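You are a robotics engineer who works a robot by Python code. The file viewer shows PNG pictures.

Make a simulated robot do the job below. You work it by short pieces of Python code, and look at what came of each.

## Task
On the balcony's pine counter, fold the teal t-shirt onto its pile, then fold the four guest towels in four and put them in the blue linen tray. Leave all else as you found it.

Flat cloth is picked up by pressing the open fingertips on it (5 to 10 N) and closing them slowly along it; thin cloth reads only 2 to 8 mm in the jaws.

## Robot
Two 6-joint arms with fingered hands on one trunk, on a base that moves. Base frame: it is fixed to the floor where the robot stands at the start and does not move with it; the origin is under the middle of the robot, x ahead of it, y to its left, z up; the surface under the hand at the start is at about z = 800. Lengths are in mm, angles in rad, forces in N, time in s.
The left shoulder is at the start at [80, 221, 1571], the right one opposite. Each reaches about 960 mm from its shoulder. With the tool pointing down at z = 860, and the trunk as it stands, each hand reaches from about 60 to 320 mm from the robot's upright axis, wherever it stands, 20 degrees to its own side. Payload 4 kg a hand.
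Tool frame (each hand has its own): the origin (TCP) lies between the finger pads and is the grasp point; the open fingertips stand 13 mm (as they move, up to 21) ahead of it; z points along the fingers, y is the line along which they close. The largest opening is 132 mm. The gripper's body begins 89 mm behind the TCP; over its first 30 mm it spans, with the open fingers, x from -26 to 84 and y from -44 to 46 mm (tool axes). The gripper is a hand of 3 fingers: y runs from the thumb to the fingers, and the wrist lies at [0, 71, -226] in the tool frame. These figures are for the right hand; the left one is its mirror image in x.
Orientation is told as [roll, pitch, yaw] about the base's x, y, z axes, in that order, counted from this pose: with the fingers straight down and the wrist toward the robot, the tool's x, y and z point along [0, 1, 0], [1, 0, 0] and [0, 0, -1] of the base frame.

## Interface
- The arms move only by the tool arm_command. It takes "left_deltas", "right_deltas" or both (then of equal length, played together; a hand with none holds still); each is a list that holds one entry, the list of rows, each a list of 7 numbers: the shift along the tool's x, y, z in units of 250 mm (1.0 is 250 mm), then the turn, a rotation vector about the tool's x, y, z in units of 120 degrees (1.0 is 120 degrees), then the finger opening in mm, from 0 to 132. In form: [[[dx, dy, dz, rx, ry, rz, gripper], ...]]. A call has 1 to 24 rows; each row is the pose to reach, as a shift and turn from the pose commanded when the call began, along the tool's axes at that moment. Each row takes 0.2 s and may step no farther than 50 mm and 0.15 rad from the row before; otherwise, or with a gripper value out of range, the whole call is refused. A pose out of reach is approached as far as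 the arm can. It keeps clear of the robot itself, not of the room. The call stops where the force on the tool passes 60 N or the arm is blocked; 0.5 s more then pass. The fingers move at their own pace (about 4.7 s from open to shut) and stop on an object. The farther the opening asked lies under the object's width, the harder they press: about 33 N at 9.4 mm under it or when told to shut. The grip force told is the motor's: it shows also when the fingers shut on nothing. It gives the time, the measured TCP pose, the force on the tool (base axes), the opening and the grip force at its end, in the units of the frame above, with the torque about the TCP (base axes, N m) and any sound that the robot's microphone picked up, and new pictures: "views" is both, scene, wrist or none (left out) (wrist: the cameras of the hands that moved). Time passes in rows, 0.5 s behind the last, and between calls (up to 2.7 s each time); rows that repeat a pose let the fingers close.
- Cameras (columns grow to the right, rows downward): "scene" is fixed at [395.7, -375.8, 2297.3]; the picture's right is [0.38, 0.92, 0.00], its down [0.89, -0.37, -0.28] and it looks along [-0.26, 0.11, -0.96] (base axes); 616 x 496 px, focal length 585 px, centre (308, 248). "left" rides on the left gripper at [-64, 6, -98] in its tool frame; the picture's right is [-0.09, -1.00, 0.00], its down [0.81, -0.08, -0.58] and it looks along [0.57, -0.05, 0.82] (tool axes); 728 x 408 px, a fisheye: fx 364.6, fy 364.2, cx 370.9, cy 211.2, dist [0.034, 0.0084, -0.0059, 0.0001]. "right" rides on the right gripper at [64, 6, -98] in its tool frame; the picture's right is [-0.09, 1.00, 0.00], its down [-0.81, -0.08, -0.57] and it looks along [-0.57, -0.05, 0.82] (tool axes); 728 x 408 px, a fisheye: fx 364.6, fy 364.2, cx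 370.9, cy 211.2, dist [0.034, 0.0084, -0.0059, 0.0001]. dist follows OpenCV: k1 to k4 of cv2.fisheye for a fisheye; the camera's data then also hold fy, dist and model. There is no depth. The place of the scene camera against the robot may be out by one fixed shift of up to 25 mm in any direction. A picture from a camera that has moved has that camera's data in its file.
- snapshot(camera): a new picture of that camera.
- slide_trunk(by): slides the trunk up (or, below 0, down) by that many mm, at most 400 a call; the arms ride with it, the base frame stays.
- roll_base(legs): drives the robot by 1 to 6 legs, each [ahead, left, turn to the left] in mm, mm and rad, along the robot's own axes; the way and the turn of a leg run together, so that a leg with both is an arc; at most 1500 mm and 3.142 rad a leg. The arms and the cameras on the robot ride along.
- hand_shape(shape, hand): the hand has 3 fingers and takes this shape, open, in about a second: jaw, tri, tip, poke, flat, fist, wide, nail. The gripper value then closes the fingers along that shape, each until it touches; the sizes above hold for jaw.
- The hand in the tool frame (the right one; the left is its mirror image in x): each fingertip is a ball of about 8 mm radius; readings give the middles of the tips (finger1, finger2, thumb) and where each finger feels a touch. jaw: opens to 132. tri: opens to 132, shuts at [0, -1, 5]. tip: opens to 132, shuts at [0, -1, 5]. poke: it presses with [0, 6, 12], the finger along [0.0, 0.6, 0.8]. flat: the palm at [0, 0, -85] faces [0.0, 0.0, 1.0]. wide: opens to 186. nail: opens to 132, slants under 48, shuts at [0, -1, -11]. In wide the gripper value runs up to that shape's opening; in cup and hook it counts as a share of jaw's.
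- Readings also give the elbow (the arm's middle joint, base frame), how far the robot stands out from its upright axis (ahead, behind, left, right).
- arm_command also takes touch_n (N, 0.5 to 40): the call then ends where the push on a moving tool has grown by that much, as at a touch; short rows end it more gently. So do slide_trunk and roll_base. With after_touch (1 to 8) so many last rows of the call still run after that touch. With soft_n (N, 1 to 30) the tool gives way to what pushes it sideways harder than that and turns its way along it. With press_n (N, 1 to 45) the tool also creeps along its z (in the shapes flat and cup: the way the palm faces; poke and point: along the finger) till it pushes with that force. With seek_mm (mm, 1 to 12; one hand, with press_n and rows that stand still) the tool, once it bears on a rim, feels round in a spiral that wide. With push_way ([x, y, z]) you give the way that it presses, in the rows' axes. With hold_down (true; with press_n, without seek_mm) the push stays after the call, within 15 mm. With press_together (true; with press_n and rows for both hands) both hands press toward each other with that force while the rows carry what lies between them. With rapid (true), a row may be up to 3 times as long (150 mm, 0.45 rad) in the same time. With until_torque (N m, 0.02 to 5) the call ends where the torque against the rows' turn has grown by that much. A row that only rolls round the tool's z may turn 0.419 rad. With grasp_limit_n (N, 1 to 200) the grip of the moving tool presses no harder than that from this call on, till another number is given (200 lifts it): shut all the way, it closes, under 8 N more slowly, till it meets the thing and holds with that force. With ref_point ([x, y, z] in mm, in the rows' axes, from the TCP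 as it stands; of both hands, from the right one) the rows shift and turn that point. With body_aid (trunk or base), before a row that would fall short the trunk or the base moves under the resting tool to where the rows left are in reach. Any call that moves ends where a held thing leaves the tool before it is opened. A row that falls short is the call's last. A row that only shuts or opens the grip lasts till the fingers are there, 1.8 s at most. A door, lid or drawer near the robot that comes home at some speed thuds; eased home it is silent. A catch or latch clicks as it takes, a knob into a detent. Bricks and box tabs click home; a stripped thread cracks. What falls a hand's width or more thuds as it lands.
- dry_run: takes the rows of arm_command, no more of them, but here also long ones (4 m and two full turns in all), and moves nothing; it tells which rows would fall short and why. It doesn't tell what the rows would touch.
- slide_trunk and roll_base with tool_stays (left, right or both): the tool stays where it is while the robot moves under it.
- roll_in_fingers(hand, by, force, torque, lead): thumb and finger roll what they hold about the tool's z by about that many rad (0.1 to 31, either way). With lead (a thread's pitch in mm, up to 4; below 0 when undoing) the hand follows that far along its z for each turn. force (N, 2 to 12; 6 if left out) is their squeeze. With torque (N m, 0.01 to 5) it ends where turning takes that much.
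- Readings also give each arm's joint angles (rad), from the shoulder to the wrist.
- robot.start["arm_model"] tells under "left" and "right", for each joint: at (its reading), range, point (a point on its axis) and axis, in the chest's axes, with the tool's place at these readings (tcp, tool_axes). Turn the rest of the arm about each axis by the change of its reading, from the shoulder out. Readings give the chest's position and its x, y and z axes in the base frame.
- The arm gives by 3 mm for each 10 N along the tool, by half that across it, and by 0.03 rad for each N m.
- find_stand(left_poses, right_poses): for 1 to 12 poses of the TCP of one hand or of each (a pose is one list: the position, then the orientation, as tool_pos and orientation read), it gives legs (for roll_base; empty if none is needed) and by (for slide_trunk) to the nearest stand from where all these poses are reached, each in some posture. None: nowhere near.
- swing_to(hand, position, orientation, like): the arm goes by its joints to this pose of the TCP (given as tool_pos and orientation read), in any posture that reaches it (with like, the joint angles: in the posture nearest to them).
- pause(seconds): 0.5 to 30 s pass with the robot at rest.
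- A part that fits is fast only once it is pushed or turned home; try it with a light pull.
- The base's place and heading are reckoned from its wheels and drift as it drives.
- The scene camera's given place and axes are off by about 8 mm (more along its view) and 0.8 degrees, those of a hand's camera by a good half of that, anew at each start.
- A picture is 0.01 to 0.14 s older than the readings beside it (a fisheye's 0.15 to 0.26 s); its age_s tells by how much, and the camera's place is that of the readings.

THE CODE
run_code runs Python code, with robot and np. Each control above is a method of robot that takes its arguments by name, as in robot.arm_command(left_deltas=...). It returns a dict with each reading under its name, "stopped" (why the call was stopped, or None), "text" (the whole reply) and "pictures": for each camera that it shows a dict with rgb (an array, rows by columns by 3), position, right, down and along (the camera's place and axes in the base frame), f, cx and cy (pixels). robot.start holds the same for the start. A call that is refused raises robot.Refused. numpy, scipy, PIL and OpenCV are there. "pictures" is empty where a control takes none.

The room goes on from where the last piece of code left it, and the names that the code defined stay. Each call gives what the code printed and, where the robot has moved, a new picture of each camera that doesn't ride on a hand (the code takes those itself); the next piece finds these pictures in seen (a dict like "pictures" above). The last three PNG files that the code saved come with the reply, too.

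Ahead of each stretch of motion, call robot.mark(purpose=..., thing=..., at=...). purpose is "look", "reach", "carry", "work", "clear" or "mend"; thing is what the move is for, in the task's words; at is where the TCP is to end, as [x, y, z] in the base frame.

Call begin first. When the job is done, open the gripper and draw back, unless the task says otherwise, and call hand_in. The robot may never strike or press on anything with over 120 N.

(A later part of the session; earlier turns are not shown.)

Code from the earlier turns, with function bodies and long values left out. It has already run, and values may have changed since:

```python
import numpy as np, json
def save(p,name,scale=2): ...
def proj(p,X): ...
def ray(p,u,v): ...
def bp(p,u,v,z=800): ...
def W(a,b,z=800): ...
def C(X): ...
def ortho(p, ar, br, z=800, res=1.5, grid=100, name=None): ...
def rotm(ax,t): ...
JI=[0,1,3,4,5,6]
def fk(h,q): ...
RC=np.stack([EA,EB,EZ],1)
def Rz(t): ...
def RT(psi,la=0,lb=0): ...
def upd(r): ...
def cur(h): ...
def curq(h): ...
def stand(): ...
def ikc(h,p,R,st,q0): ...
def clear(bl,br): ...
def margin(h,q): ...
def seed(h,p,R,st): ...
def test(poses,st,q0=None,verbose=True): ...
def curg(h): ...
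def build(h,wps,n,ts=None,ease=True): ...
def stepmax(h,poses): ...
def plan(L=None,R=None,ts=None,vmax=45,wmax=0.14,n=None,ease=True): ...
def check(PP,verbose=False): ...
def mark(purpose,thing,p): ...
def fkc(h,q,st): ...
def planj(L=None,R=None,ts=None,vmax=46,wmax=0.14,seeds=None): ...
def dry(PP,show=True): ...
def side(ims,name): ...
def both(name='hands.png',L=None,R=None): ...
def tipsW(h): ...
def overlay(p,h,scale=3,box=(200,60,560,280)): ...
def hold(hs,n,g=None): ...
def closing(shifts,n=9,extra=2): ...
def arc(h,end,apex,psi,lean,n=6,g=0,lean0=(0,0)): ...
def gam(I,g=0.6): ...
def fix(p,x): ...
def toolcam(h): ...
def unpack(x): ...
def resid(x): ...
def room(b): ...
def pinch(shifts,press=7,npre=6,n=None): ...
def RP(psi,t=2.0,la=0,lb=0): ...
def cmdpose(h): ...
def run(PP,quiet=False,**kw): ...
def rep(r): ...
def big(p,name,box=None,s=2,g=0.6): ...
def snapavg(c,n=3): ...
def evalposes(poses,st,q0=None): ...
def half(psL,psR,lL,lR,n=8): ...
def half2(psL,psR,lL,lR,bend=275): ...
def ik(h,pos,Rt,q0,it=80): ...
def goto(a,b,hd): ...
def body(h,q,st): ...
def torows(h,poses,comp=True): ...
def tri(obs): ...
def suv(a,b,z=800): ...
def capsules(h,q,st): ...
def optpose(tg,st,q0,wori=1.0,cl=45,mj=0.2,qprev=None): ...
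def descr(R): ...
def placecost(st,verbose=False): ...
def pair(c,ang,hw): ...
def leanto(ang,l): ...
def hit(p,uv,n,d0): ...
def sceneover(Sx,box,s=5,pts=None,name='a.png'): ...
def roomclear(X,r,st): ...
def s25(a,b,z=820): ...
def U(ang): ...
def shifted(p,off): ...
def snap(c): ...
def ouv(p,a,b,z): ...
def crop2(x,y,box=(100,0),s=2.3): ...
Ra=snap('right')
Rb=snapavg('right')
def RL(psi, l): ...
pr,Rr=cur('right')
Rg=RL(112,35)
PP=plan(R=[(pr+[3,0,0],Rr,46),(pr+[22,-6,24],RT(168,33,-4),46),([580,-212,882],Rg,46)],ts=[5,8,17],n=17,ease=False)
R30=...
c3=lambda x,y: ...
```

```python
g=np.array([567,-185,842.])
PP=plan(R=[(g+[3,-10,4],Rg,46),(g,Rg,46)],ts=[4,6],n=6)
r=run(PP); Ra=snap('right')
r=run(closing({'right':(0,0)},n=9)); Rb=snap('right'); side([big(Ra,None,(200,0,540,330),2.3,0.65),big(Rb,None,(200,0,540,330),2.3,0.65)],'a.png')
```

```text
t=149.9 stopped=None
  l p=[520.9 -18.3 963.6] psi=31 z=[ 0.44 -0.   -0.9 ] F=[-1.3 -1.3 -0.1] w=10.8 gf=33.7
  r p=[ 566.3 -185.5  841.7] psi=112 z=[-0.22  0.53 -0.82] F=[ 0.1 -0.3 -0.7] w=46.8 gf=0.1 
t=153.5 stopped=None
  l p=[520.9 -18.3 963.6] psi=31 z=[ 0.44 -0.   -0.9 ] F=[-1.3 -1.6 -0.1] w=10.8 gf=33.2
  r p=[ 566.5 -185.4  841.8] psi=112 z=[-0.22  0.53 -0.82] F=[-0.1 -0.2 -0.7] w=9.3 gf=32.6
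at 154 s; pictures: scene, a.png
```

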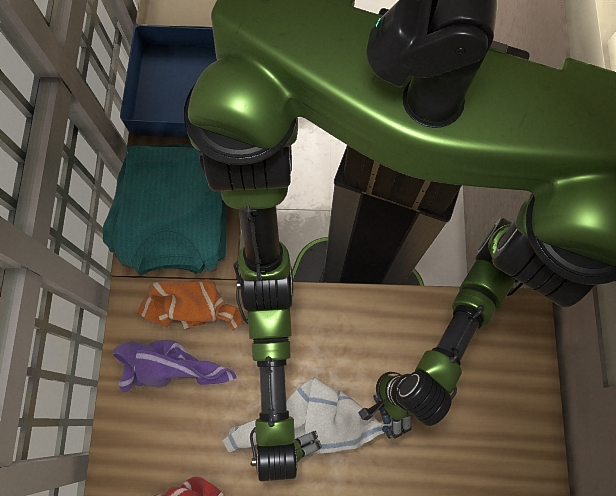

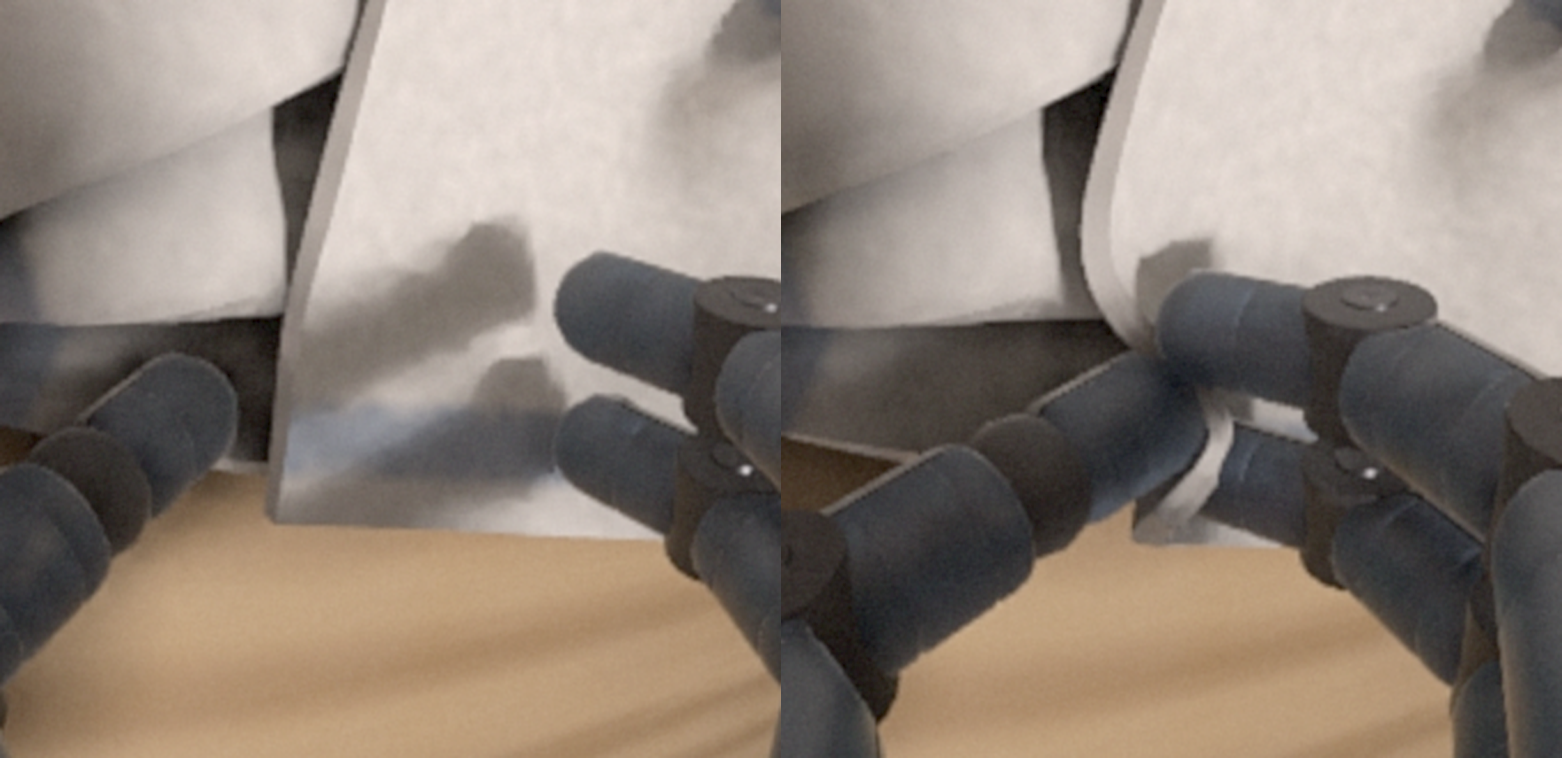

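```python
def RB(hd,psi,lf=0,ll=0):
    """orientation given in axes turned by hd: psi, lean forward, lean left"""
    return Rz(np.radians(hd))@RT(psi,lf,ll)
def solvekeys(keys,st=None,q=None,verbose=True,cl=40,mj=0.15,wori=1.0):
    st=st or stand(); q=dict(q) if q else {h:curq(h) for h in keys[0]}; LW={h:[] for h in keys[0]}
    for k in keys:
        tg={h:(np.array(v[0],float),v[1]) for h,v in k.items()}
        q,cost=optpose(tg,st,q,cl=cl,mj=mj,wori=wori)
        for h in k:
            p,R=fkc(h,q[h],st); LW[h].append((tg[h][0] if np.linalg.norm(p-tg[h][0])<4 else p,R,k[h][2] if len(k[h])>2 else 0))
        if verbose: print(round(cost),[(h[0],fkc(h,q[h],st)[0].round().astype(int).tolist(),descr(fkc(h,q[h],st)[1]),q[h][JI].round(1).tolist()) for h in q],round(clear(body('left',q['left'],st),body('right',q['right'],st))) if len(q)==2 else '')
    return LW,q
hd=-19
def pk(c,ang,hw,RL_,RR_): 
    pl,pr=pair(c,ang,hw); return {'left':(pl,RL_),'right':(pr,RR_)}
keys=[{'left':([540,-20,1000],RT(20,-30)),'right':([565,-215,935],RT(135,10,-30))},
      pk([600,-160,1100],80,116,RB(hd,15,-42),RB(hd,168,0,-30)),
      pk([655,-205,1225],72,120,RB(hd,0,-55),RB(hd,170,-5,-30))]
LW,qe=solvekeys(keys)
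PP=plan(L=LW['left'],R=LW['right'],ts=[1,2.2,3.3],n=22); w=check(PP); ok=dry(PP,False); print(stepmax('left',PP['left']),stepmax('right',PP['right']))
print([round(np.linalg.norm(a[0]-b[0])) for a,b in zip(PP['left'],PP['right'])])
print('lay-down test')
st2=(-60,-70,-5,1585)
keys2=[pk([a,-110,z],90,128,RT(0,l),RT(168,lr,-25)) for a,z,l,lr in [(420,1270,-55,0),(520,1170,-45,0),(680,1020,-35,0),(600,1000,-35,-5),(500,930,-40,-15),(445,835,-45,-25)]]
_=solvekeys(keys2,st2,qe)
```

```text
1 [('l', [540, -20, 1000], (20, -31, 0), [-0.3, -0.4, 2.3, 0.3, -1.9, 1.0]), ('r', [565, -215, 935], (135, 10, -30), [-0.3, 0.1, 1.7, 0.0, -1.4, -2.3])] 130
10 [('l', [620, -46, 1100], (-2, -49, 17), [-0.2, -0.3, 2.4, 0.2, -1.9, 0.5]), ('r', [580, -274, 1100], (149, -10, -28), [-0.1, -0.0, 2.2, 0.2, -1.4, -2.6])] 154
19 [('l', [693, -91, 1224], (-16, -71, 16), [-0.4, -0.1, 2.4, -0.3, -1.9, 0.3]), ('r', [618, -319, 1225], (151, -14, -27), [-0.0, 0.3, 2.2, 0.2, -1.7, -2.6])] 142
rows 22 {'e': 0.27, 'clr': 120.01, 'm': 0.12, 'L': 177.0, 'B': 272.0, 'W': 257.0, 'Z': 101.0, 'dq': 0.1} {'left': array([-0.4, -0.1,  2.4, -0.3, -1.9,  0.3]), 'right': array([-0. ,  0.3,  2.2,  0.2, -1.7, -2.6])}
[np.float64(25.21778464290561), np.float64(0.08799540218305316)] [np.float64(31.767648702346087), np.float64(0.07861091914188907)]
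[210, 209, 207, 206, 206, 206, 206, 208, 210, 213, 217, 223, 228, 233, 237, 239, 240, 241, 241, 241, 241, 240]
lay-down test
25 [('l', [421, 18, 1269], (6, -75, -16), [-0.7, -0.2, 2.4, -0.6, -1.9, 0.6]), ('r', [420, -238, 1270], (168, 0, -25), [-0.0, 0.2, 2.3, 0.3, -1.8, -2.7])] 144
11 [('l', [520, 18, 1170], (1, -55, 2), [-0.2, 0.0, 2.1, -0.0, -1.9, 0.3]), ('r', [520, -238, 1170], (168, 0, -25), [-0.0, 0.3, 1.8, 0.2, -1.4, -2.8])] 167
5 [('l', [680, 18, 1020], (0, -35, 0), [-0.1, 0.6, 0.9, 0.0, -1.6, 0.2]), ('r', [680, -238, 1020], (164, -1, -23), [-0.1, 0.7, 0.7, 0.2, -0.7, -2.9])] 159
3 [('l', [600, 18, 1000], (0, -35, 0), [-0.2, 0.3, 1.3, 0.0, -1.7, 0.3]), ('r', [600, -238, 1000], (165, -6, -24), [-0.1, 0.4, 1.2, 0.2, -0.8, -2.9])] 161
4 [('l', [500, 18, 930], (0, -40, 0), [-0.2, 0.0, 1.5, -0.0, -1.5, 0.3]), ('r', [500, -238, 930], (164, -16, -22), [-0.1, 0.0, 1.4, 0.2, -0.5, -2.9])] 159
0 [('l', [445, 18, 835], (0, -45, 0), [-0.3, -0.0, 1.2, -0.0, -1.1, 0.4]), ('r', [445, -238, 835], (168, -25, -25), [-0.0, -0.1, 1.1, -1.1, 0.2, -1.6])] 163
at 154 s; pictures: scene
```

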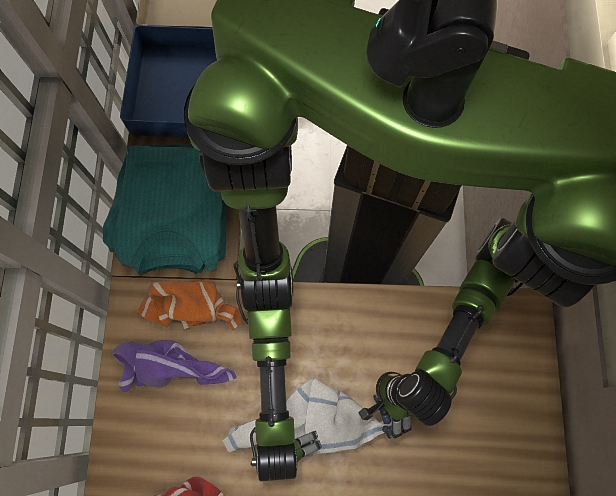

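```python
mark('work','white guest towel',[618,-319,1290])
r=run(PP)
if not r['stopped']:
    r=upd(robot.slide_trunk(by=68)); rep(r)
L31,R31=both()
```

```text
t=159.1 stopped=None
  l p=[ 693.5  -92.5 1224.7] psi=-23 z=[ 0.93 -0.21 -0.3 ] F=[-3.3 -1.6  2.1] w=9.3 gf=32.9
  r p=[ 615.6 -319.2 1225.3] psi=151 z=[ 0.25  0.44 -0.86] F=[ 0.8  1.  -1.1] w=8.4 gf=32.7 
t=160.7 stopped=None
  l p=[ 693.1  -92.1 1291.7] psi=-23 z=[ 0.93 -0.21 -0.3 ] F=[-3.7 -2.1  2. ] w=9.3 gf=33.1
  r p=[ 616.1 -319.7 1292.6] psi=151 z=[ 0.25  0.44 -0.86] F=[ 0.6  0.8 -1.1] w=8.4 gf=33.2
at 161 s; pictures: scene, hands.png
```

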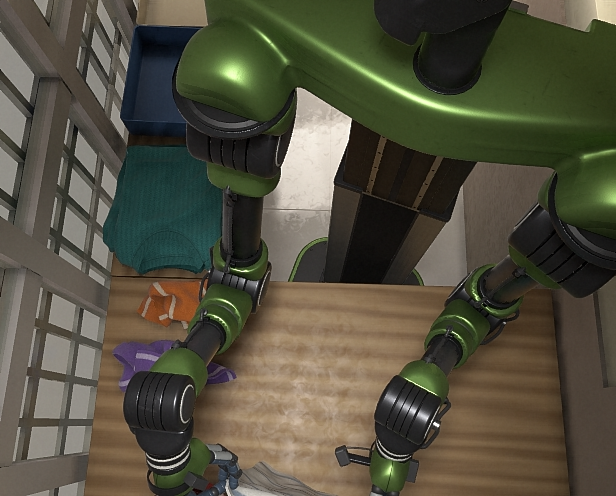

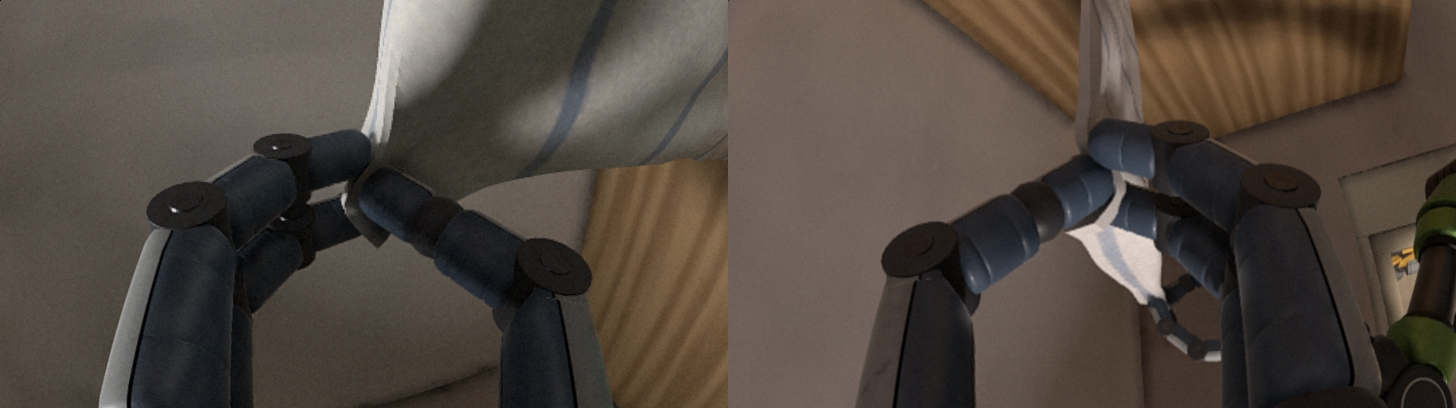

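```python
r=upd(robot.roll_base(legs=[goto(-60,-70,-4)])); rep(r); print(stand())
L32,R32=both(); S32=snapavg('scene'); sceneover(S32,(200,330,460,496),5)
```

```text
t=165.9 stopped=None
  l p=[ 480.3   33.9 1290.7] psi=-7 z=[ 0.95  0.05 -0.3 ] F=[-2.6 -2.9  2.3] w=9.3 gf=33.5
  r p=[ 468.8 -205.9 1291.6] psi=167 z=[ 0.12  0.49 -0.86] F=[ 0.4  0.5 -1.1] w=8.4 gf=33.1 
(np.float64(-56.24687835226545), np.float64(-73.36197022726049), np.float64(-3.4592699457925944), np.float64(1586.0))
at 168 s; pictures: scene, hands.png, a.png
```

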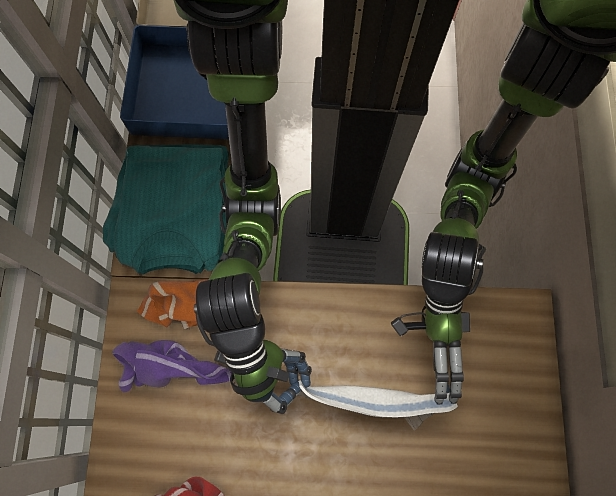

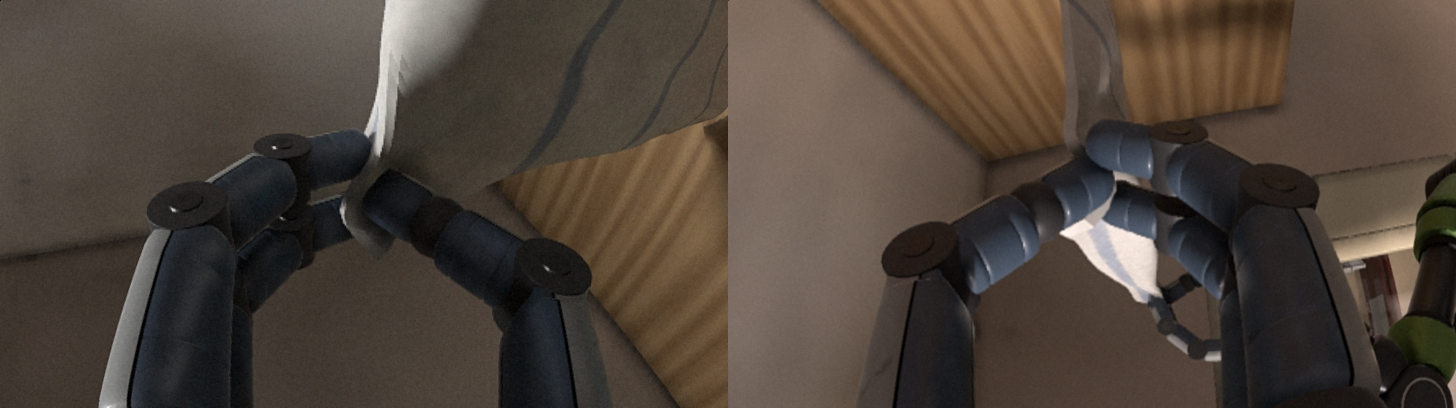

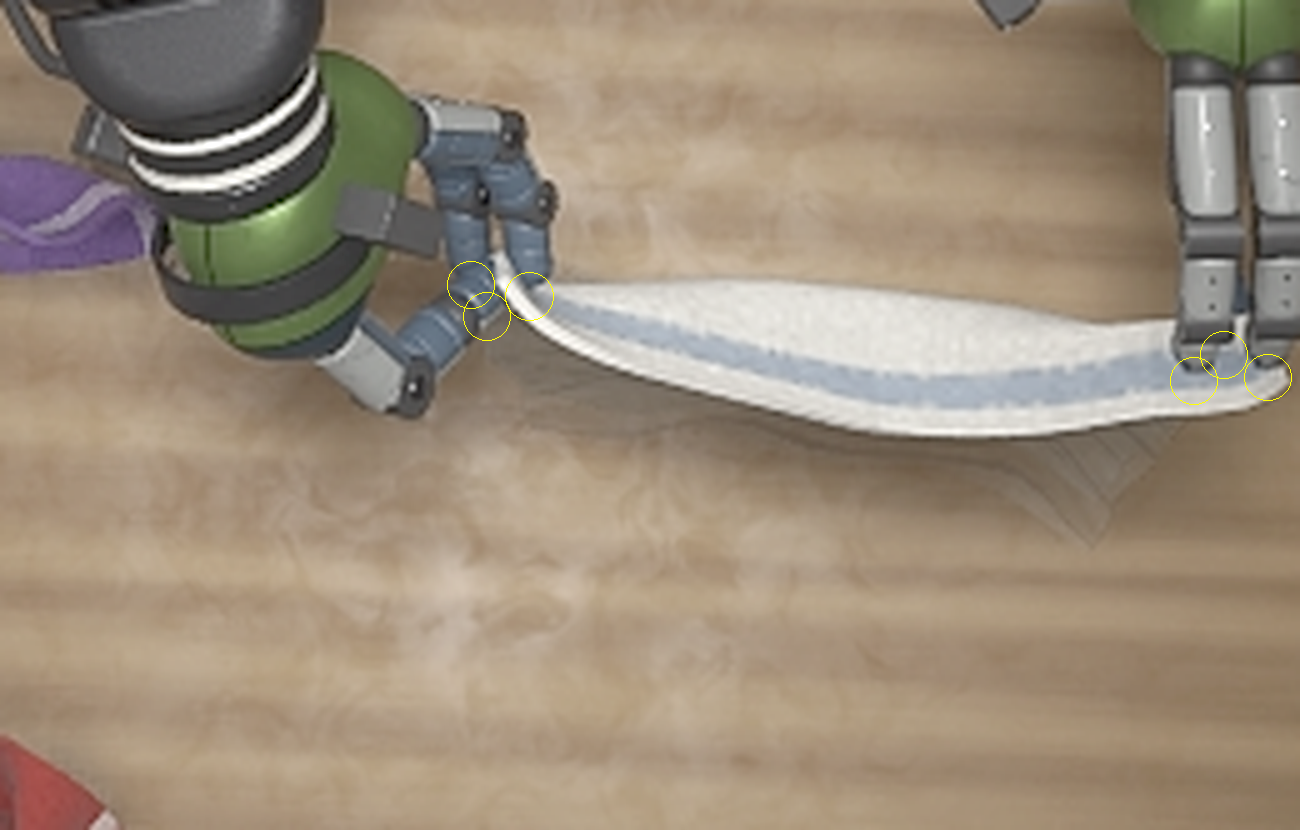

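```python
bc=-100
keys=[pk([a,bc,z],90,125,RT(0,l),RT(166,lr,-25)) for a,z,l,lr in [(385,1275,-72,0),(490,1222,-60,0),(595,1130,-48,-3),(710,1015,-42,-8)]]
LW,qe=solvekeys(keys)
PP=plan(L=LW['left'],R=LW['right'],ts=[110,230,370,530],n=24); w=check(PP); ok=dry(PP,False); print(stepmax('left',PP['left']),stepmax('right',PP['right']))
if ok and w['e']<1:
    mark('work','white guest towel',[710,-225,1015])
    r=run(PP); L33,R33=both(); S33=snapavg('scene')
    gam(ortho(S33,(300,700),(-350,150),z=804,res=0.4,grid=50),0.8).save('b.png')
```

```text
22 [('l', [385, 25, 1275], (8, -79, -24), [-0.9, -0.3, 2.4, -0.8, -1.9, 0.8]), ('r', [385, -225, 1275], (168, 0, -28), [-0.0, 0.1, 2.4, 0.3, -1.9, -2.6])] 134
3 [('l', [490, 25, 1222], (0, -63, 1), [-0.3, -0.1, 2.3, -0.1, -1.9, 0.3]), ('r', [490, -225, 1222], (166, 0, -25), [-0.0, 0.3, 2.0, 0.2, -1.6, -2.7])] 158
0 [('l', [595, 25, 1130], (0, -48, 0), [-0.2, 0.2, 1.7, -0.0, -1.9, 0.2]), ('r', [595, -225, 1130], (166, -3, -25), [-0.0, 0.4, 1.6, 0.2, -1.2, -2.7])] 155
2 [('l', [710, 25, 1015], (0, -42, 0), [-0.1, 0.6, 0.8, -0.0, -1.4, 0.2]), ('r', [710, -225, 1015], (164, -9, -24), [-0.1, 0.7, 0.6, 0.2, -0.5, -2.9])] 153
rows 24 {'e': 0.21, 'clr': 135.12, 'm': 0.06, 'L': 188.0, 'B': 206.0, 'W': 326.0, 'Z': 257.0, 'dq': 0.16} {'left': array([-0.1,  0.6,  0.8, -0. , -1.4,  0.2]), 'right': array([-0.1,  0.7,  0.6,  0.2, -0.5, -2.9])}
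[np.float64(35.58671114935781), np.float64(0.10992118089463042)] [np.float64(35.55278159393573), np.float64(0.024305472523662185)]
t=176.9 stopped=None
  l p=[ 706.5   23.9 1018. ] psi=-0 z=[ 0.67  0.   -0.74] F=[-1.1 -3.4  0.6] w=9.0 gf=32.6
  r p=[ 707.5 -225.  1016.9] psi=164 z=[ 0.15  0.41 -0.9 ] F=[-0.   2.1 -0.6] w=7.8 gf=32.0
at 177 s; pictures: scene, hands.png, b.png
```

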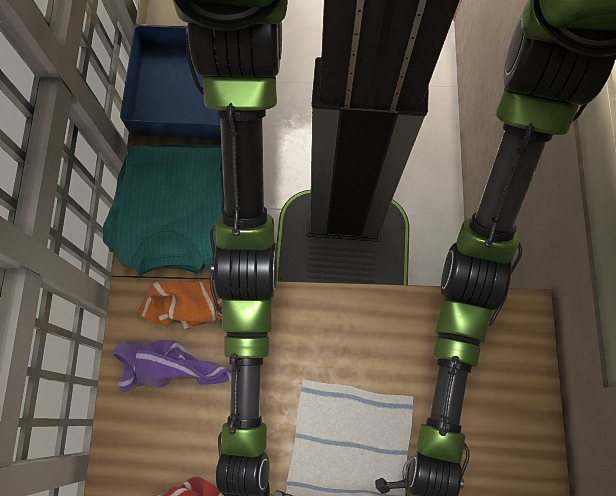

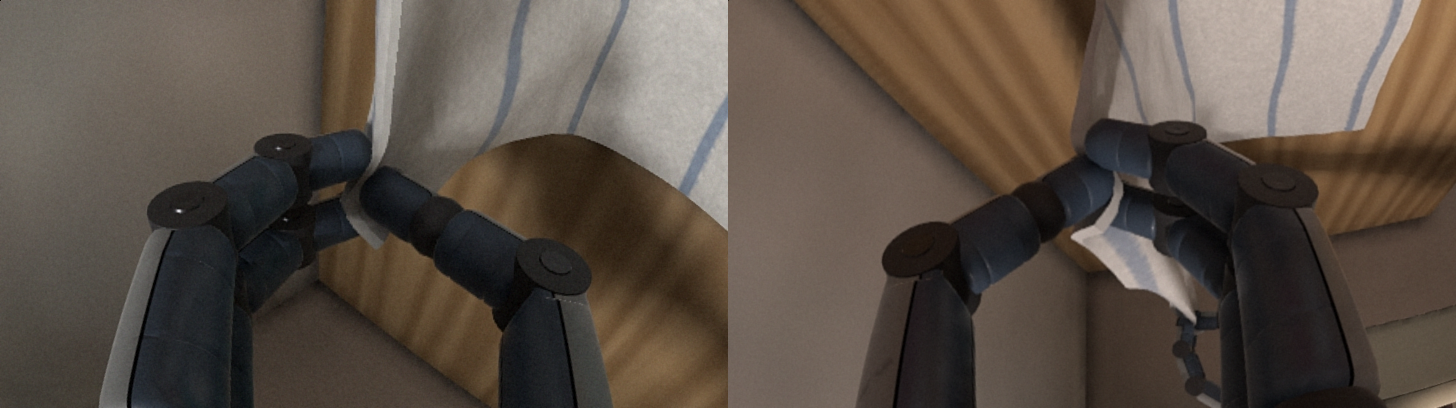

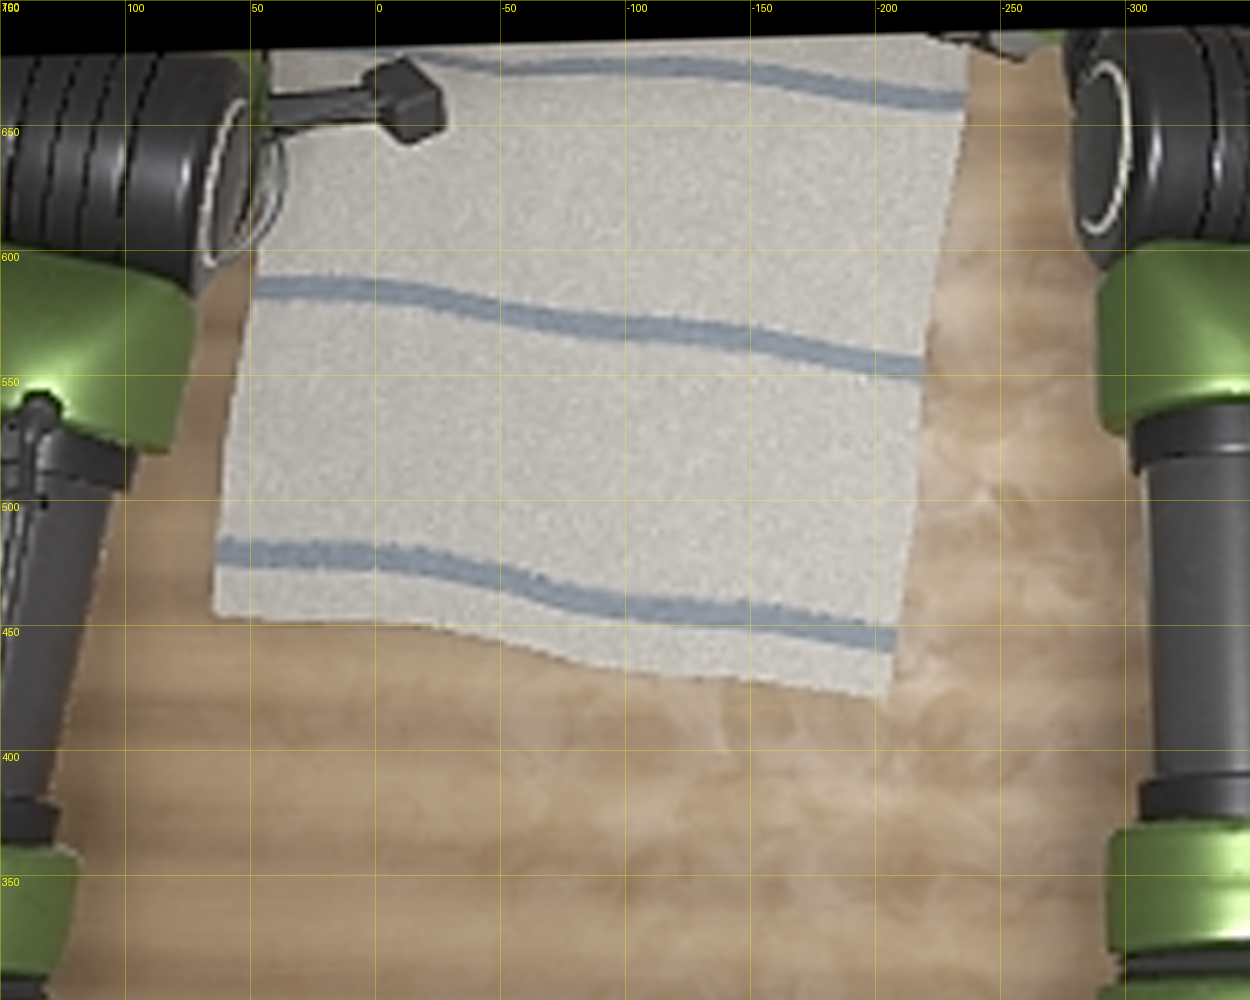

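```python
print('left corner by R cam',hit(R33,(637,128),[0,0,1],803))
def mixkeys(pl0,pr0,pl1,pr1,prof,RLs,RRs):
    return [{'left':(np.r_[pl0[:2]+(pl1[:2]-pl0[:2])*s,z],a),'right':(np.r_[pr0[:2]+(pr1[:2]-pr0[:2])*s,z],b)} for (s,z),a,b in zip(prof,RLs,RRs)]
pl1=np.array([470,42,0.]); pr1=np.array([445,-203,0.])
keys=mixkeys(cur('left')[0],cur('right')[0],pl1,pr1,[(0.33,1000),(0.66,945),(0.88,885),(0.97,845)],[RT(-2,-42),RT(-4,-43),RT(-6,-45,4),RT(-7,-45,5)],[RT(162,-8,-24),RT(161,-8,-22),RT(160,-7,-20),RT(160,-6,-18)])
LW,qe=solvekeys(keys)
PP=plan(L=LW['left'],R=LW['right'],ts=[85,185,265,312],n=16); w=check(PP); ok=dry(PP,False)
if ok and w['e']<1:
    mark('work','white guest towel',[445,-203,826])
    r=run(PP); L34,R34=both(); S34=snapavg('scene')
    gam(ortho(S34,(380,700),(-300,150),z=804,res=0.4,grid=50),0.8).save('b.png')
```

```text
left corner by R cam [454.  72. 803.]
0 [('l', [628, 30, 1000], (-2, -42, 0), [-0.2, 0.4, 1.2, -0.0, -1.6, 0.2]), ('r', [621, -218, 1000], (162, -8, -24), [-0.1, 0.4, 1.2, 0.1, -0.7, -2.7])] 149
0 [('l', [550, 36, 945], (-4, -43, 0), [-0.2, 0.1, 1.4, -0.1, -1.5, 0.2]), ('r', [534, -210, 945], (161, -8, -22), [-0.1, 0.2, 1.3, 0.1, -0.7, -2.6])] 144
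0 [('l', [498, 40, 885], (-6, -45, 4), [-0.2, 0.0, 1.3, -0.0, -1.3, 0.2]), ('r', [476, -206, 885], (160, -7, -20), [-0.2, 0.0, 1.3, -0.1, -0.6, -2.5])] 148
0 [('l', [477, 41, 845], (-7, -45, 5), [-0.2, 0.0, 1.2, -0.0, -1.1, 0.2]), ('r', [453, -204, 845], (160, -6, -18), [-0.2, 0.0, 1.2, -0.2, -0.5, -2.4])] 147
rows 16 {'e': 0.29, 'clr': 144.33, 'm': 0.18, 'L': 238.0, 'B': 222.0, 'W': 346.0, 'Z': 83.0, 'dq': 0.1} {'left': array([-0.2,  0. ,  1.2, -0. , -1.1,  0.2]), 'right': array([-0.2,  0. ,  1.2, -0.2, -0.5, -2.4])}
t=180.6 stopped=None
  l p=[476.4  40.9 846. ] psi=-7 z=[ 0.7  -0.08 -0.71] F=[-0.9 -2.8  1.1] w=9.0 gf=33.1
  r p=[ 452.1 -203.1  845.6] psi=160 z=[ 0.11  0.31 -0.95] F=[ 0.2  1.3 -0.3] w=7.8 gf=33.2
at 181 s; pictures: scene, hands.png, b.png
```

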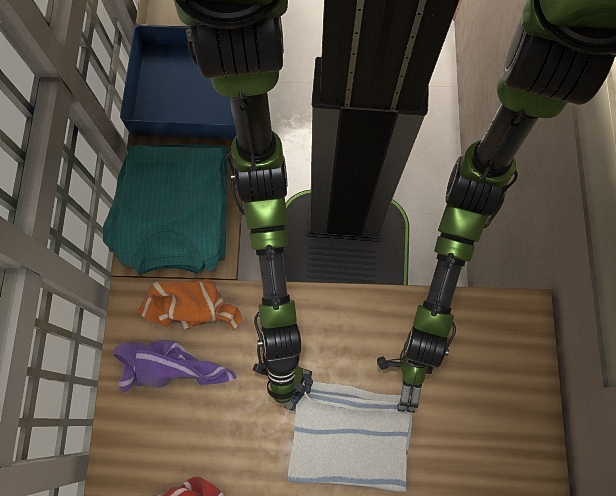

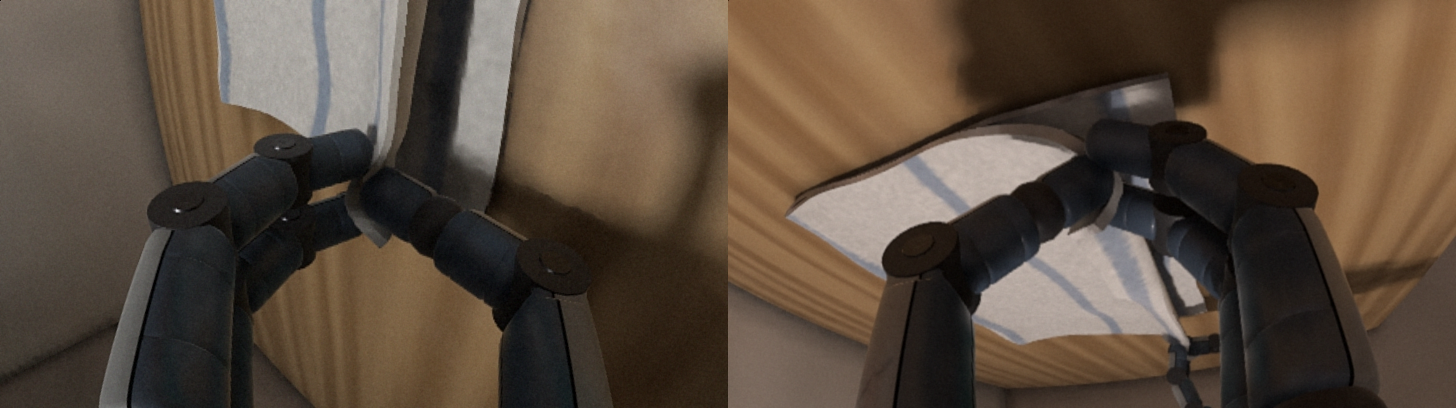

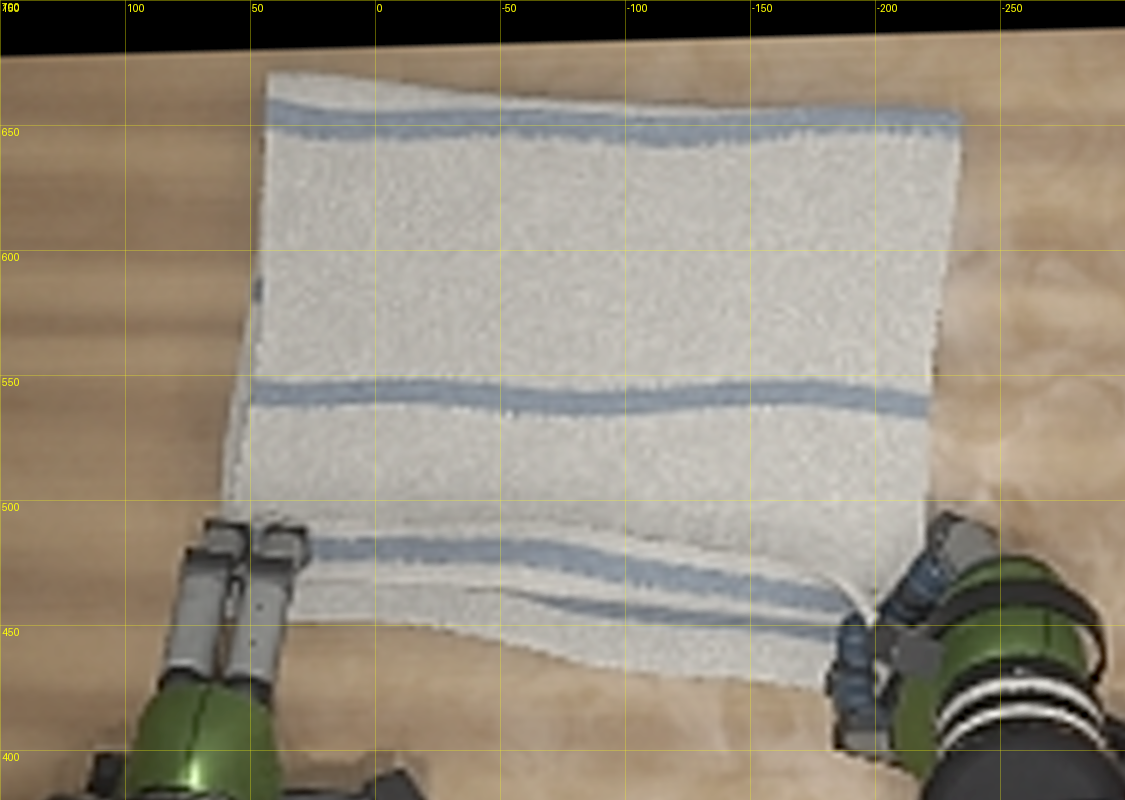

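```python
def K(pl,pr,ll,lr,psl=-6,psr=160): return {'left':(pl,RT(psl,ll,3)),'right':(pr,RT(psr,lr,-20))}
keys=[K([570,30,935],[542,-212,935],-45,-7),K([670,20,985],[642,-222,985],-52,-10),K([737,12,972],[707,-230,975],-58,-14)]
LW,qe=solvekeys(keys,mj=0.1)
PP=plan(L=LW['left'],R=LW['right'],ts=[130,245,320],n=13); w=check(PP); ok=dry(PP,False)
if ok and w['e']<2:
    mark('mend','white guest towel',[445,-203,826])
    r=run(PP); La,Ra=both('a.png')
    keys=[K([670,22,978],[640,-222,983],-50,-10),K([572,33,935],[542,-211,938],-46,-8),K([515,40,868],[485,-204,870],-48,-7),K([492,43,836],[462,-201,836],-50,-6)]
    LW,qe=solvekeys(keys,mj=0.1,verbose=False)
    PP=plan(L=LW['left'],R=LW['right'],ts=[70,180,270,312],n=14); w=check(PP)
    if not r['stopped'] and dry(PP,False):
        r=run(PP); L34,R34=both(); S34=snapavg('scene')
        gam(ortho(S34,(380,700),(-300,150),z=804,res=0.4,grid=50),0.8).save('b.png')
```

```text
0 [('l', [570, 30, 935], (-6, -45, 3), [-0.2, 0.2, 1.3, -0.0, -1.4, 0.2]), ('r', [542, -212, 935], (160, -7, -20), [-0.1, 0.2, 1.2, -0.0, -0.7, -2.6])] 142
0 [('l', [670, 20, 985], (-6, -52, 3), [-0.2, 0.4, 1.1, -0.1, -1.3, 0.2]), ('r', [642, -222, 985], (160, -10, -20), [-0.1, 0.5, 1.0, 0.0, -0.6, -2.6])] 140
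0 [('l', [737, 12, 972], (-6, -58, 3), [-0.2, 0.7, 0.5, -0.1, -0.9, 0.2]), ('r', [707, -230, 975], (160, -14, -20), [-0.1, 0.7, 0.5, 0.0, -0.3, -2.6])] 139
rows 13 {'e': 0.2, 'clr': 138.67, 'm': 0.38, 'L': 238.0, 'B': 215.0, 'W': 347.0, 'Z': 97.0, 'dq': 0.2} {'left': array([-0.2,  0.7,  0.5, -0.1, -0.9,  0.2]), 'right': array([-0.1,  0.7,  0.5,  0. , -0.3, -2.6])}
t=185.1 stopped=None
  l p=[735.   11.4 973.3] psi=-9 z=[ 0.85 -0.05 -0.53] F=[-2.  -2.8  1.6] w=9.0 gf=33.4
  r p=[ 707.9 -230.1  974.6] psi=159 z=[ 0.23  0.33 -0.92] F=[-0.1  0.6 -0.5] w=7.8 gf=32.9 
rows 14 {'e': 0.3, 'clr': 139.54, 'm': 0.4, 'L': 238.0, 'B': 227.0, 'W': 347.0, 'Z': 67.0, 'dq': 0.17} {'left': array([-0.2,  0. ,  1.1, -0.1, -1. ,  0.2]), 'right': array([-0.2,  0.1,  1.1, -0.1, -0.4, -2.5])}
t=189.3 stopped=None
  l p=[492.7  41.5 834.7] psi=-7 z=[ 0.77 -0.04 -0.64] F=[-1.3 -2.1  1.4] w=9.0 gf=33.1
  r p=[ 462.8 -200.1  835.3] psi=160 z=[ 0.11  0.34 -0.93] F=[-0.1  0.3 -0.1] w=7.8 gf=32.9
at 189 s; pictures: scene, a.png, hands.png, b.png
```

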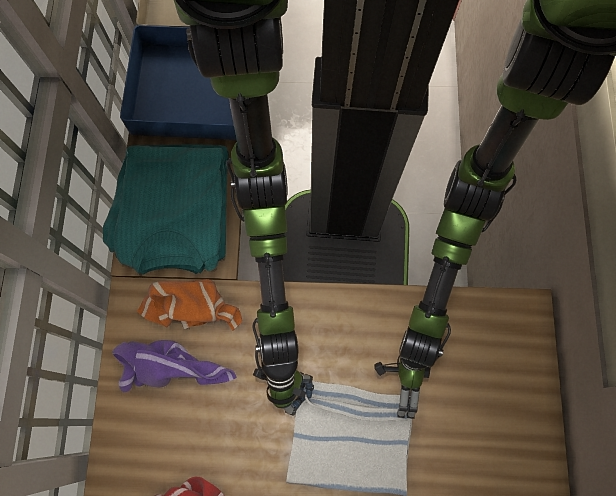

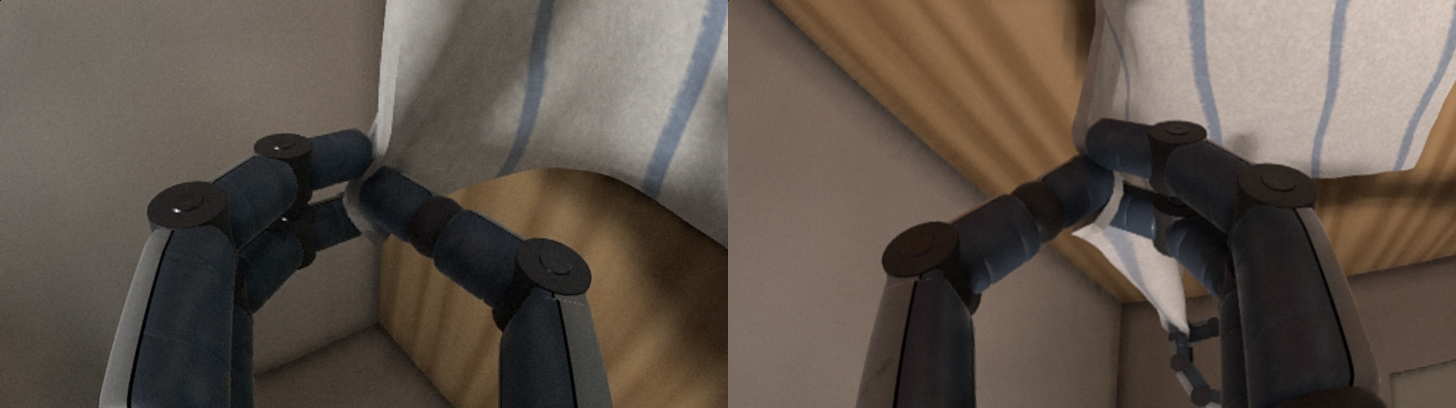

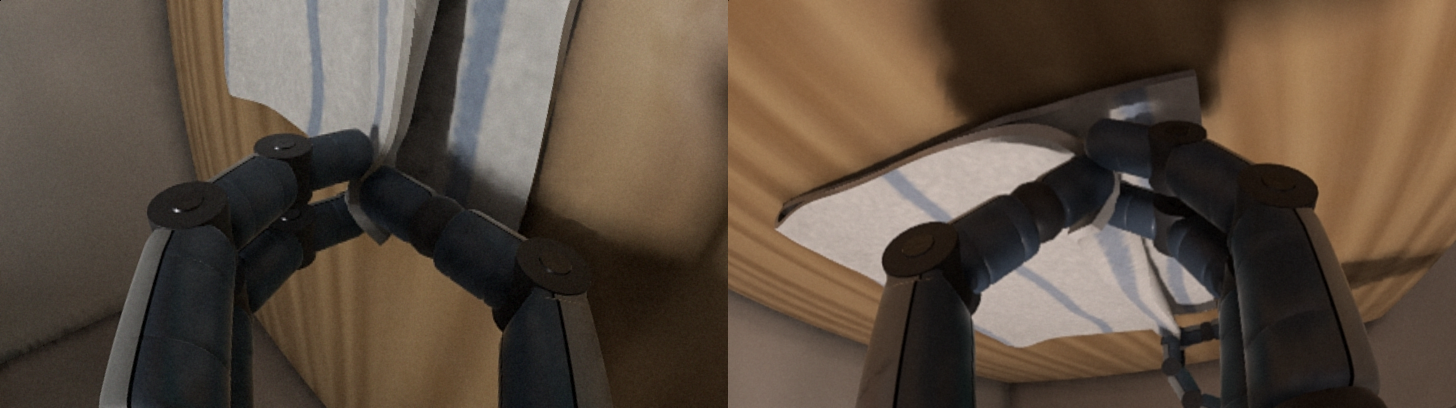

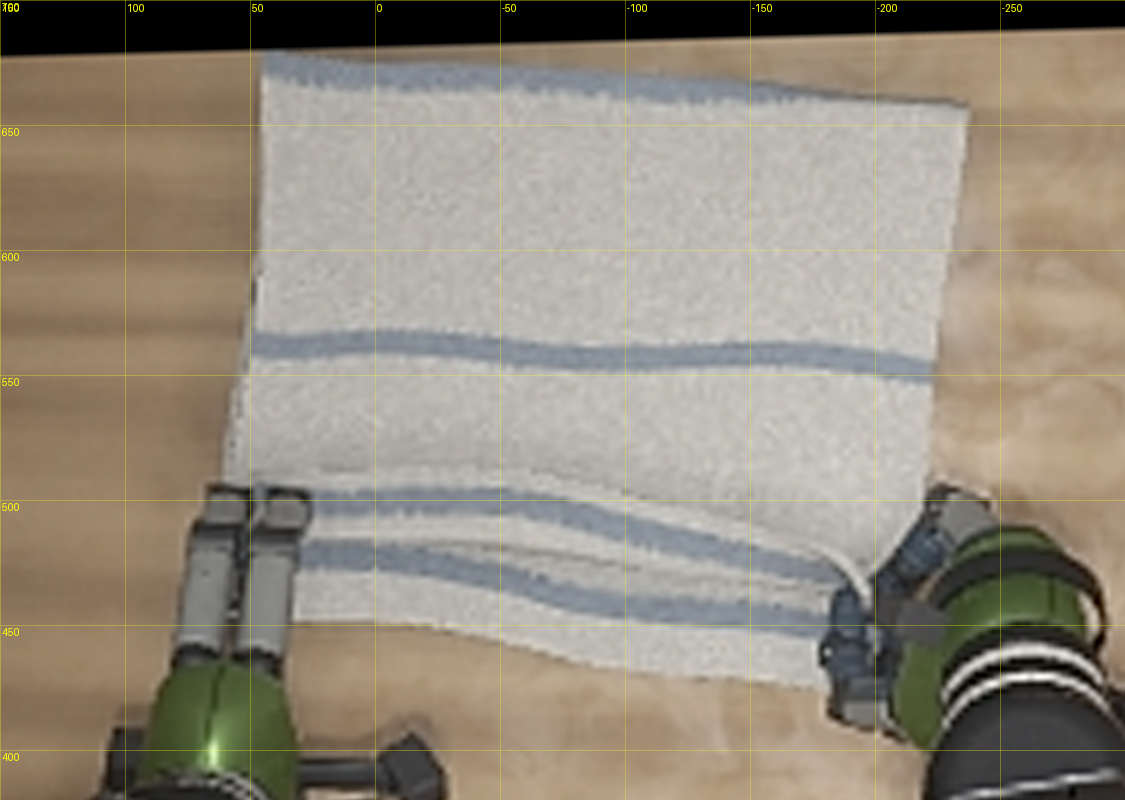

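```python
mark('work','white guest towel',[450,-201,823])
PP=plan(L=[([463,43,826],RT(-7,-50,3),0),([455,44,830],RT(-7,-48,3),32),([428,46,850],RT(-5,-42,3),36),([425,48,900],RT(0,-35,3),36)],
        R=[([450,-201,822],RT(160,-6,-20),0),([442,-202,822],RT(160,-6,-20),32),([425,-212,850],RT(160,-4,-18),36),([425,-210,900],RT(155,0,-10),36)],ts=[4,9,12,15],n=15,ease=False)
w=check(PP)
if dry(PP,False):
    r=run(PP); L35,R35=both(); S35=snapavg('scene')
    gam(ortho(S35,(380,700),(-300,150),z=806,res=0.4,grid=50),0.8).save('b.png')
def fold2poses(aL,aR,b0,b1):
    out=[]
    for k in range(7):
        t=np.pi*k/6; s=(1-np.cos(t))/2; b=b0+(b1-b0)*s; z=816+12*s+95*np.sin(t)
        out.append({'left':([aL,b,z],RT(84,0,0)),'right':([aR,b,z],RT(-96,0,-25*k/6))})
    return out
for st in [(110,-73,-4,1480),(110,-73,-4,1530),(150,-73,-4,1530),(150,-73,-4,1586),(150,-73,-15,1586),(150,-73,-15,1540)]:
    print(st,evalposes(fold2poses(645,465,35,-200),st))
```

```text
rows 15 {'e': 0.18, 'clr': 141.25, 'm': 0.49, 'L': 238.0, 'B': 456.0, 'W': 347.0, 'Z': 57.0, 'dq': 0.12} {'left': array([-0.2, -0.1,  1.5,  0.1, -1.5,  0.2]), 'right': array([-0.3, -0. ,  1.5, -0.3, -0.9, -2.3])}
t=192.7 stopped=None
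  l p=[423.9  48.1 900.2] psi=1 z=[ 0.58 -0.05 -0.82] F=[-1.2 -1.8  0.4] w=36.9 gf=0.1
  r p=[ 424.7 -210.3  899.9] psi=155 z=[ 0.    0.18 -0.98] F=[-0.3  0.6 -0.4] w=36.3 gf=0.0 
(110, -73, -4, 1480) {'e': 0.26, 'm': 0.39, 'clr': 48.37, 'L': 238.0, 'B': 241.0, 'W': 283.0, 'Z': 88.0}
(110, -73, -4, 1530) {'e': 0.28, 'm': 0.46, 'clr': 53.0, 'L': 238.0, 'B': 241.0, 'W': 283.0, 'Z': 88.0}
(150, -73, -4, 1530) {'e': 0.28, 'm': 0.44, 'clr': 53.08, 'L': 238.0, 'B': 241.0, 'W': 283.0, 'Z': 88.0}
(150, -73, -4, 1586) {'e': 3.98, 'm': 0.23, 'clr': 53.0, 'L': 238.0, 'B': 241.0, 'W': 283.0, 'Z': 88.0}
(150, -73, -15, 1586) {'e': 0.21, 'm': 0.57, 'clr': 52.97, 'L': 260.0, 'B': 241.0, 'W': 283.0, 'Z': 88.0}
(150, -73, -15, 1540) {'e': 0.3, 'm': 0.49, 'clr': 51.05, 'L': 260.0, 'B': 241.0, 'W': 283.0, 'Z': 88.0}
at 193 s; pictures: scene, hands.png, b.png
```

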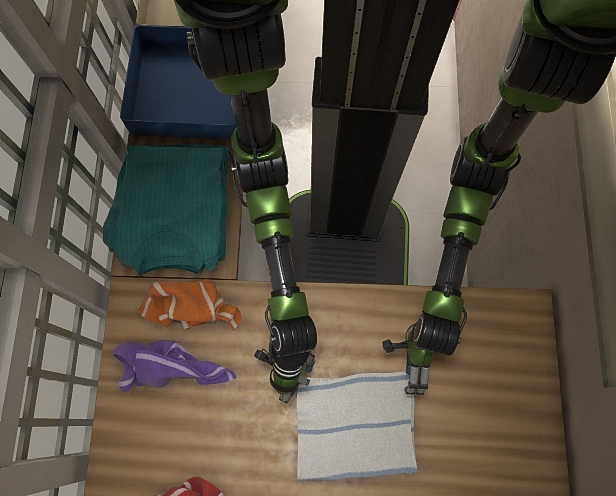

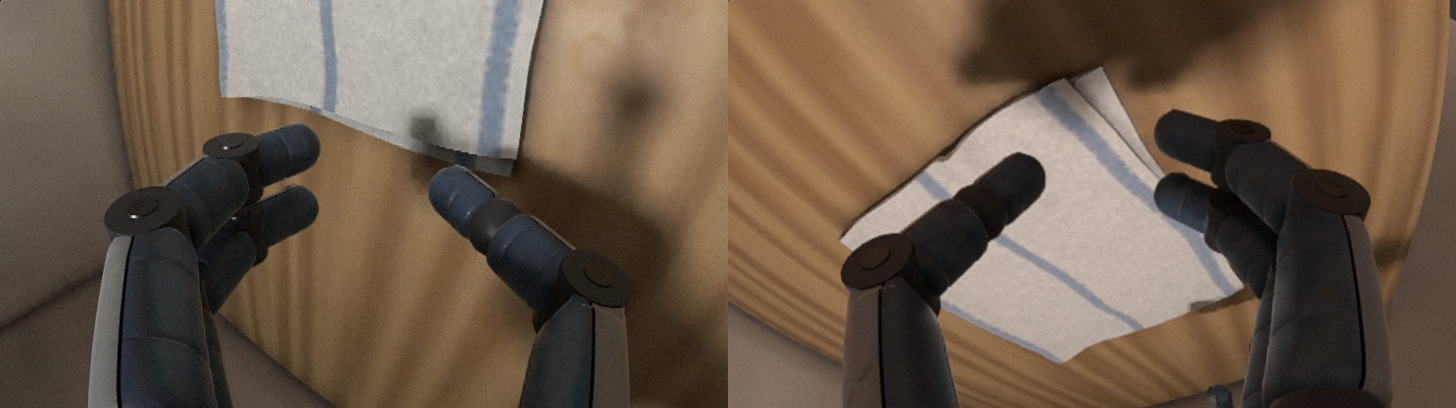

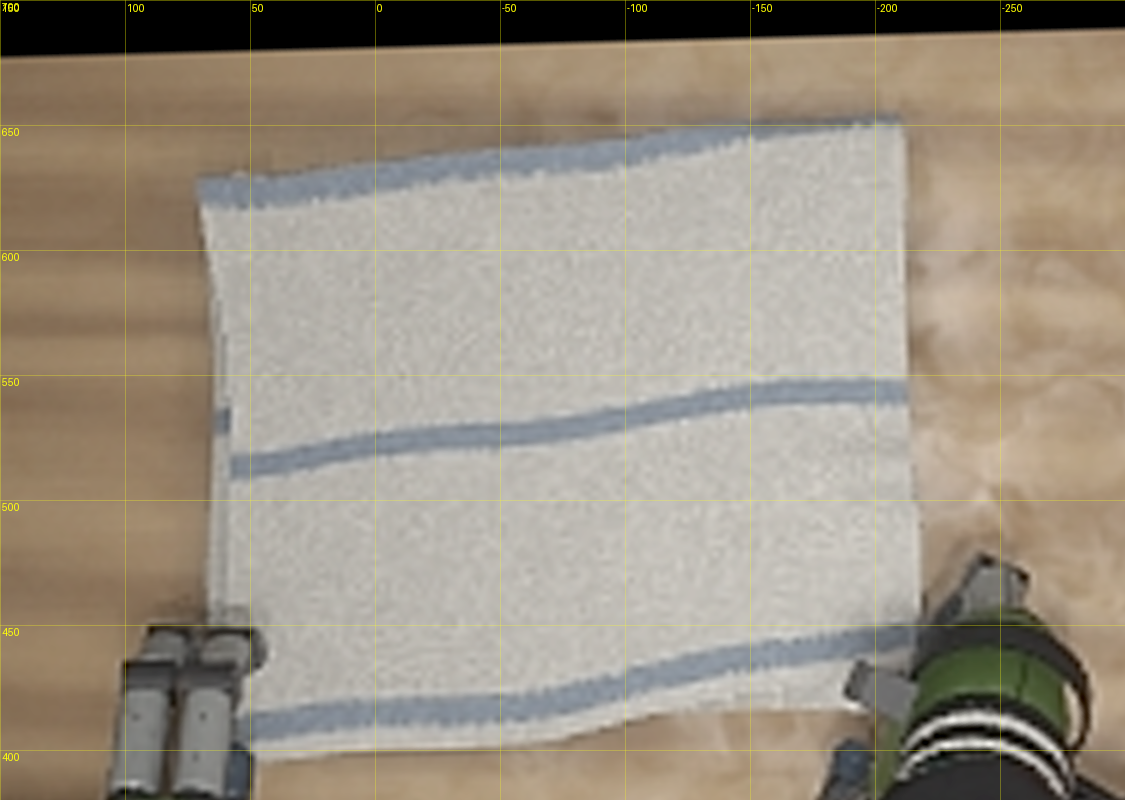

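```python
for n_,p,uv,z in [('farL',L35,(221,97),812),('nearL top',L35,(516,160),808),('nearL bot',L35,(511,177),803),('nearR top',R35,(340,79),808),('nearR bot',R35,(375,67),803),('farR',R35,(112,238),812),('farL byR',R35,(340,362),812),('nearL byR',R35,(516,288),806)]:
    print(n_,hit(p,uv,[0,0,1],z))
```

```text
farL [639.  77. 812.]
nearL top [396.  55. 808.]
nearL bot [397.  67. 803.]
nearR top [ 436. -209.  808.]
nearR bot [ 417. -203.  803.]
farR [ 657. -210.  812.]
farL byR [629.  86. 812.]
nearL byR [401.  68. 806.]
at 193 s; pictures: none, as the robot has not moved
```

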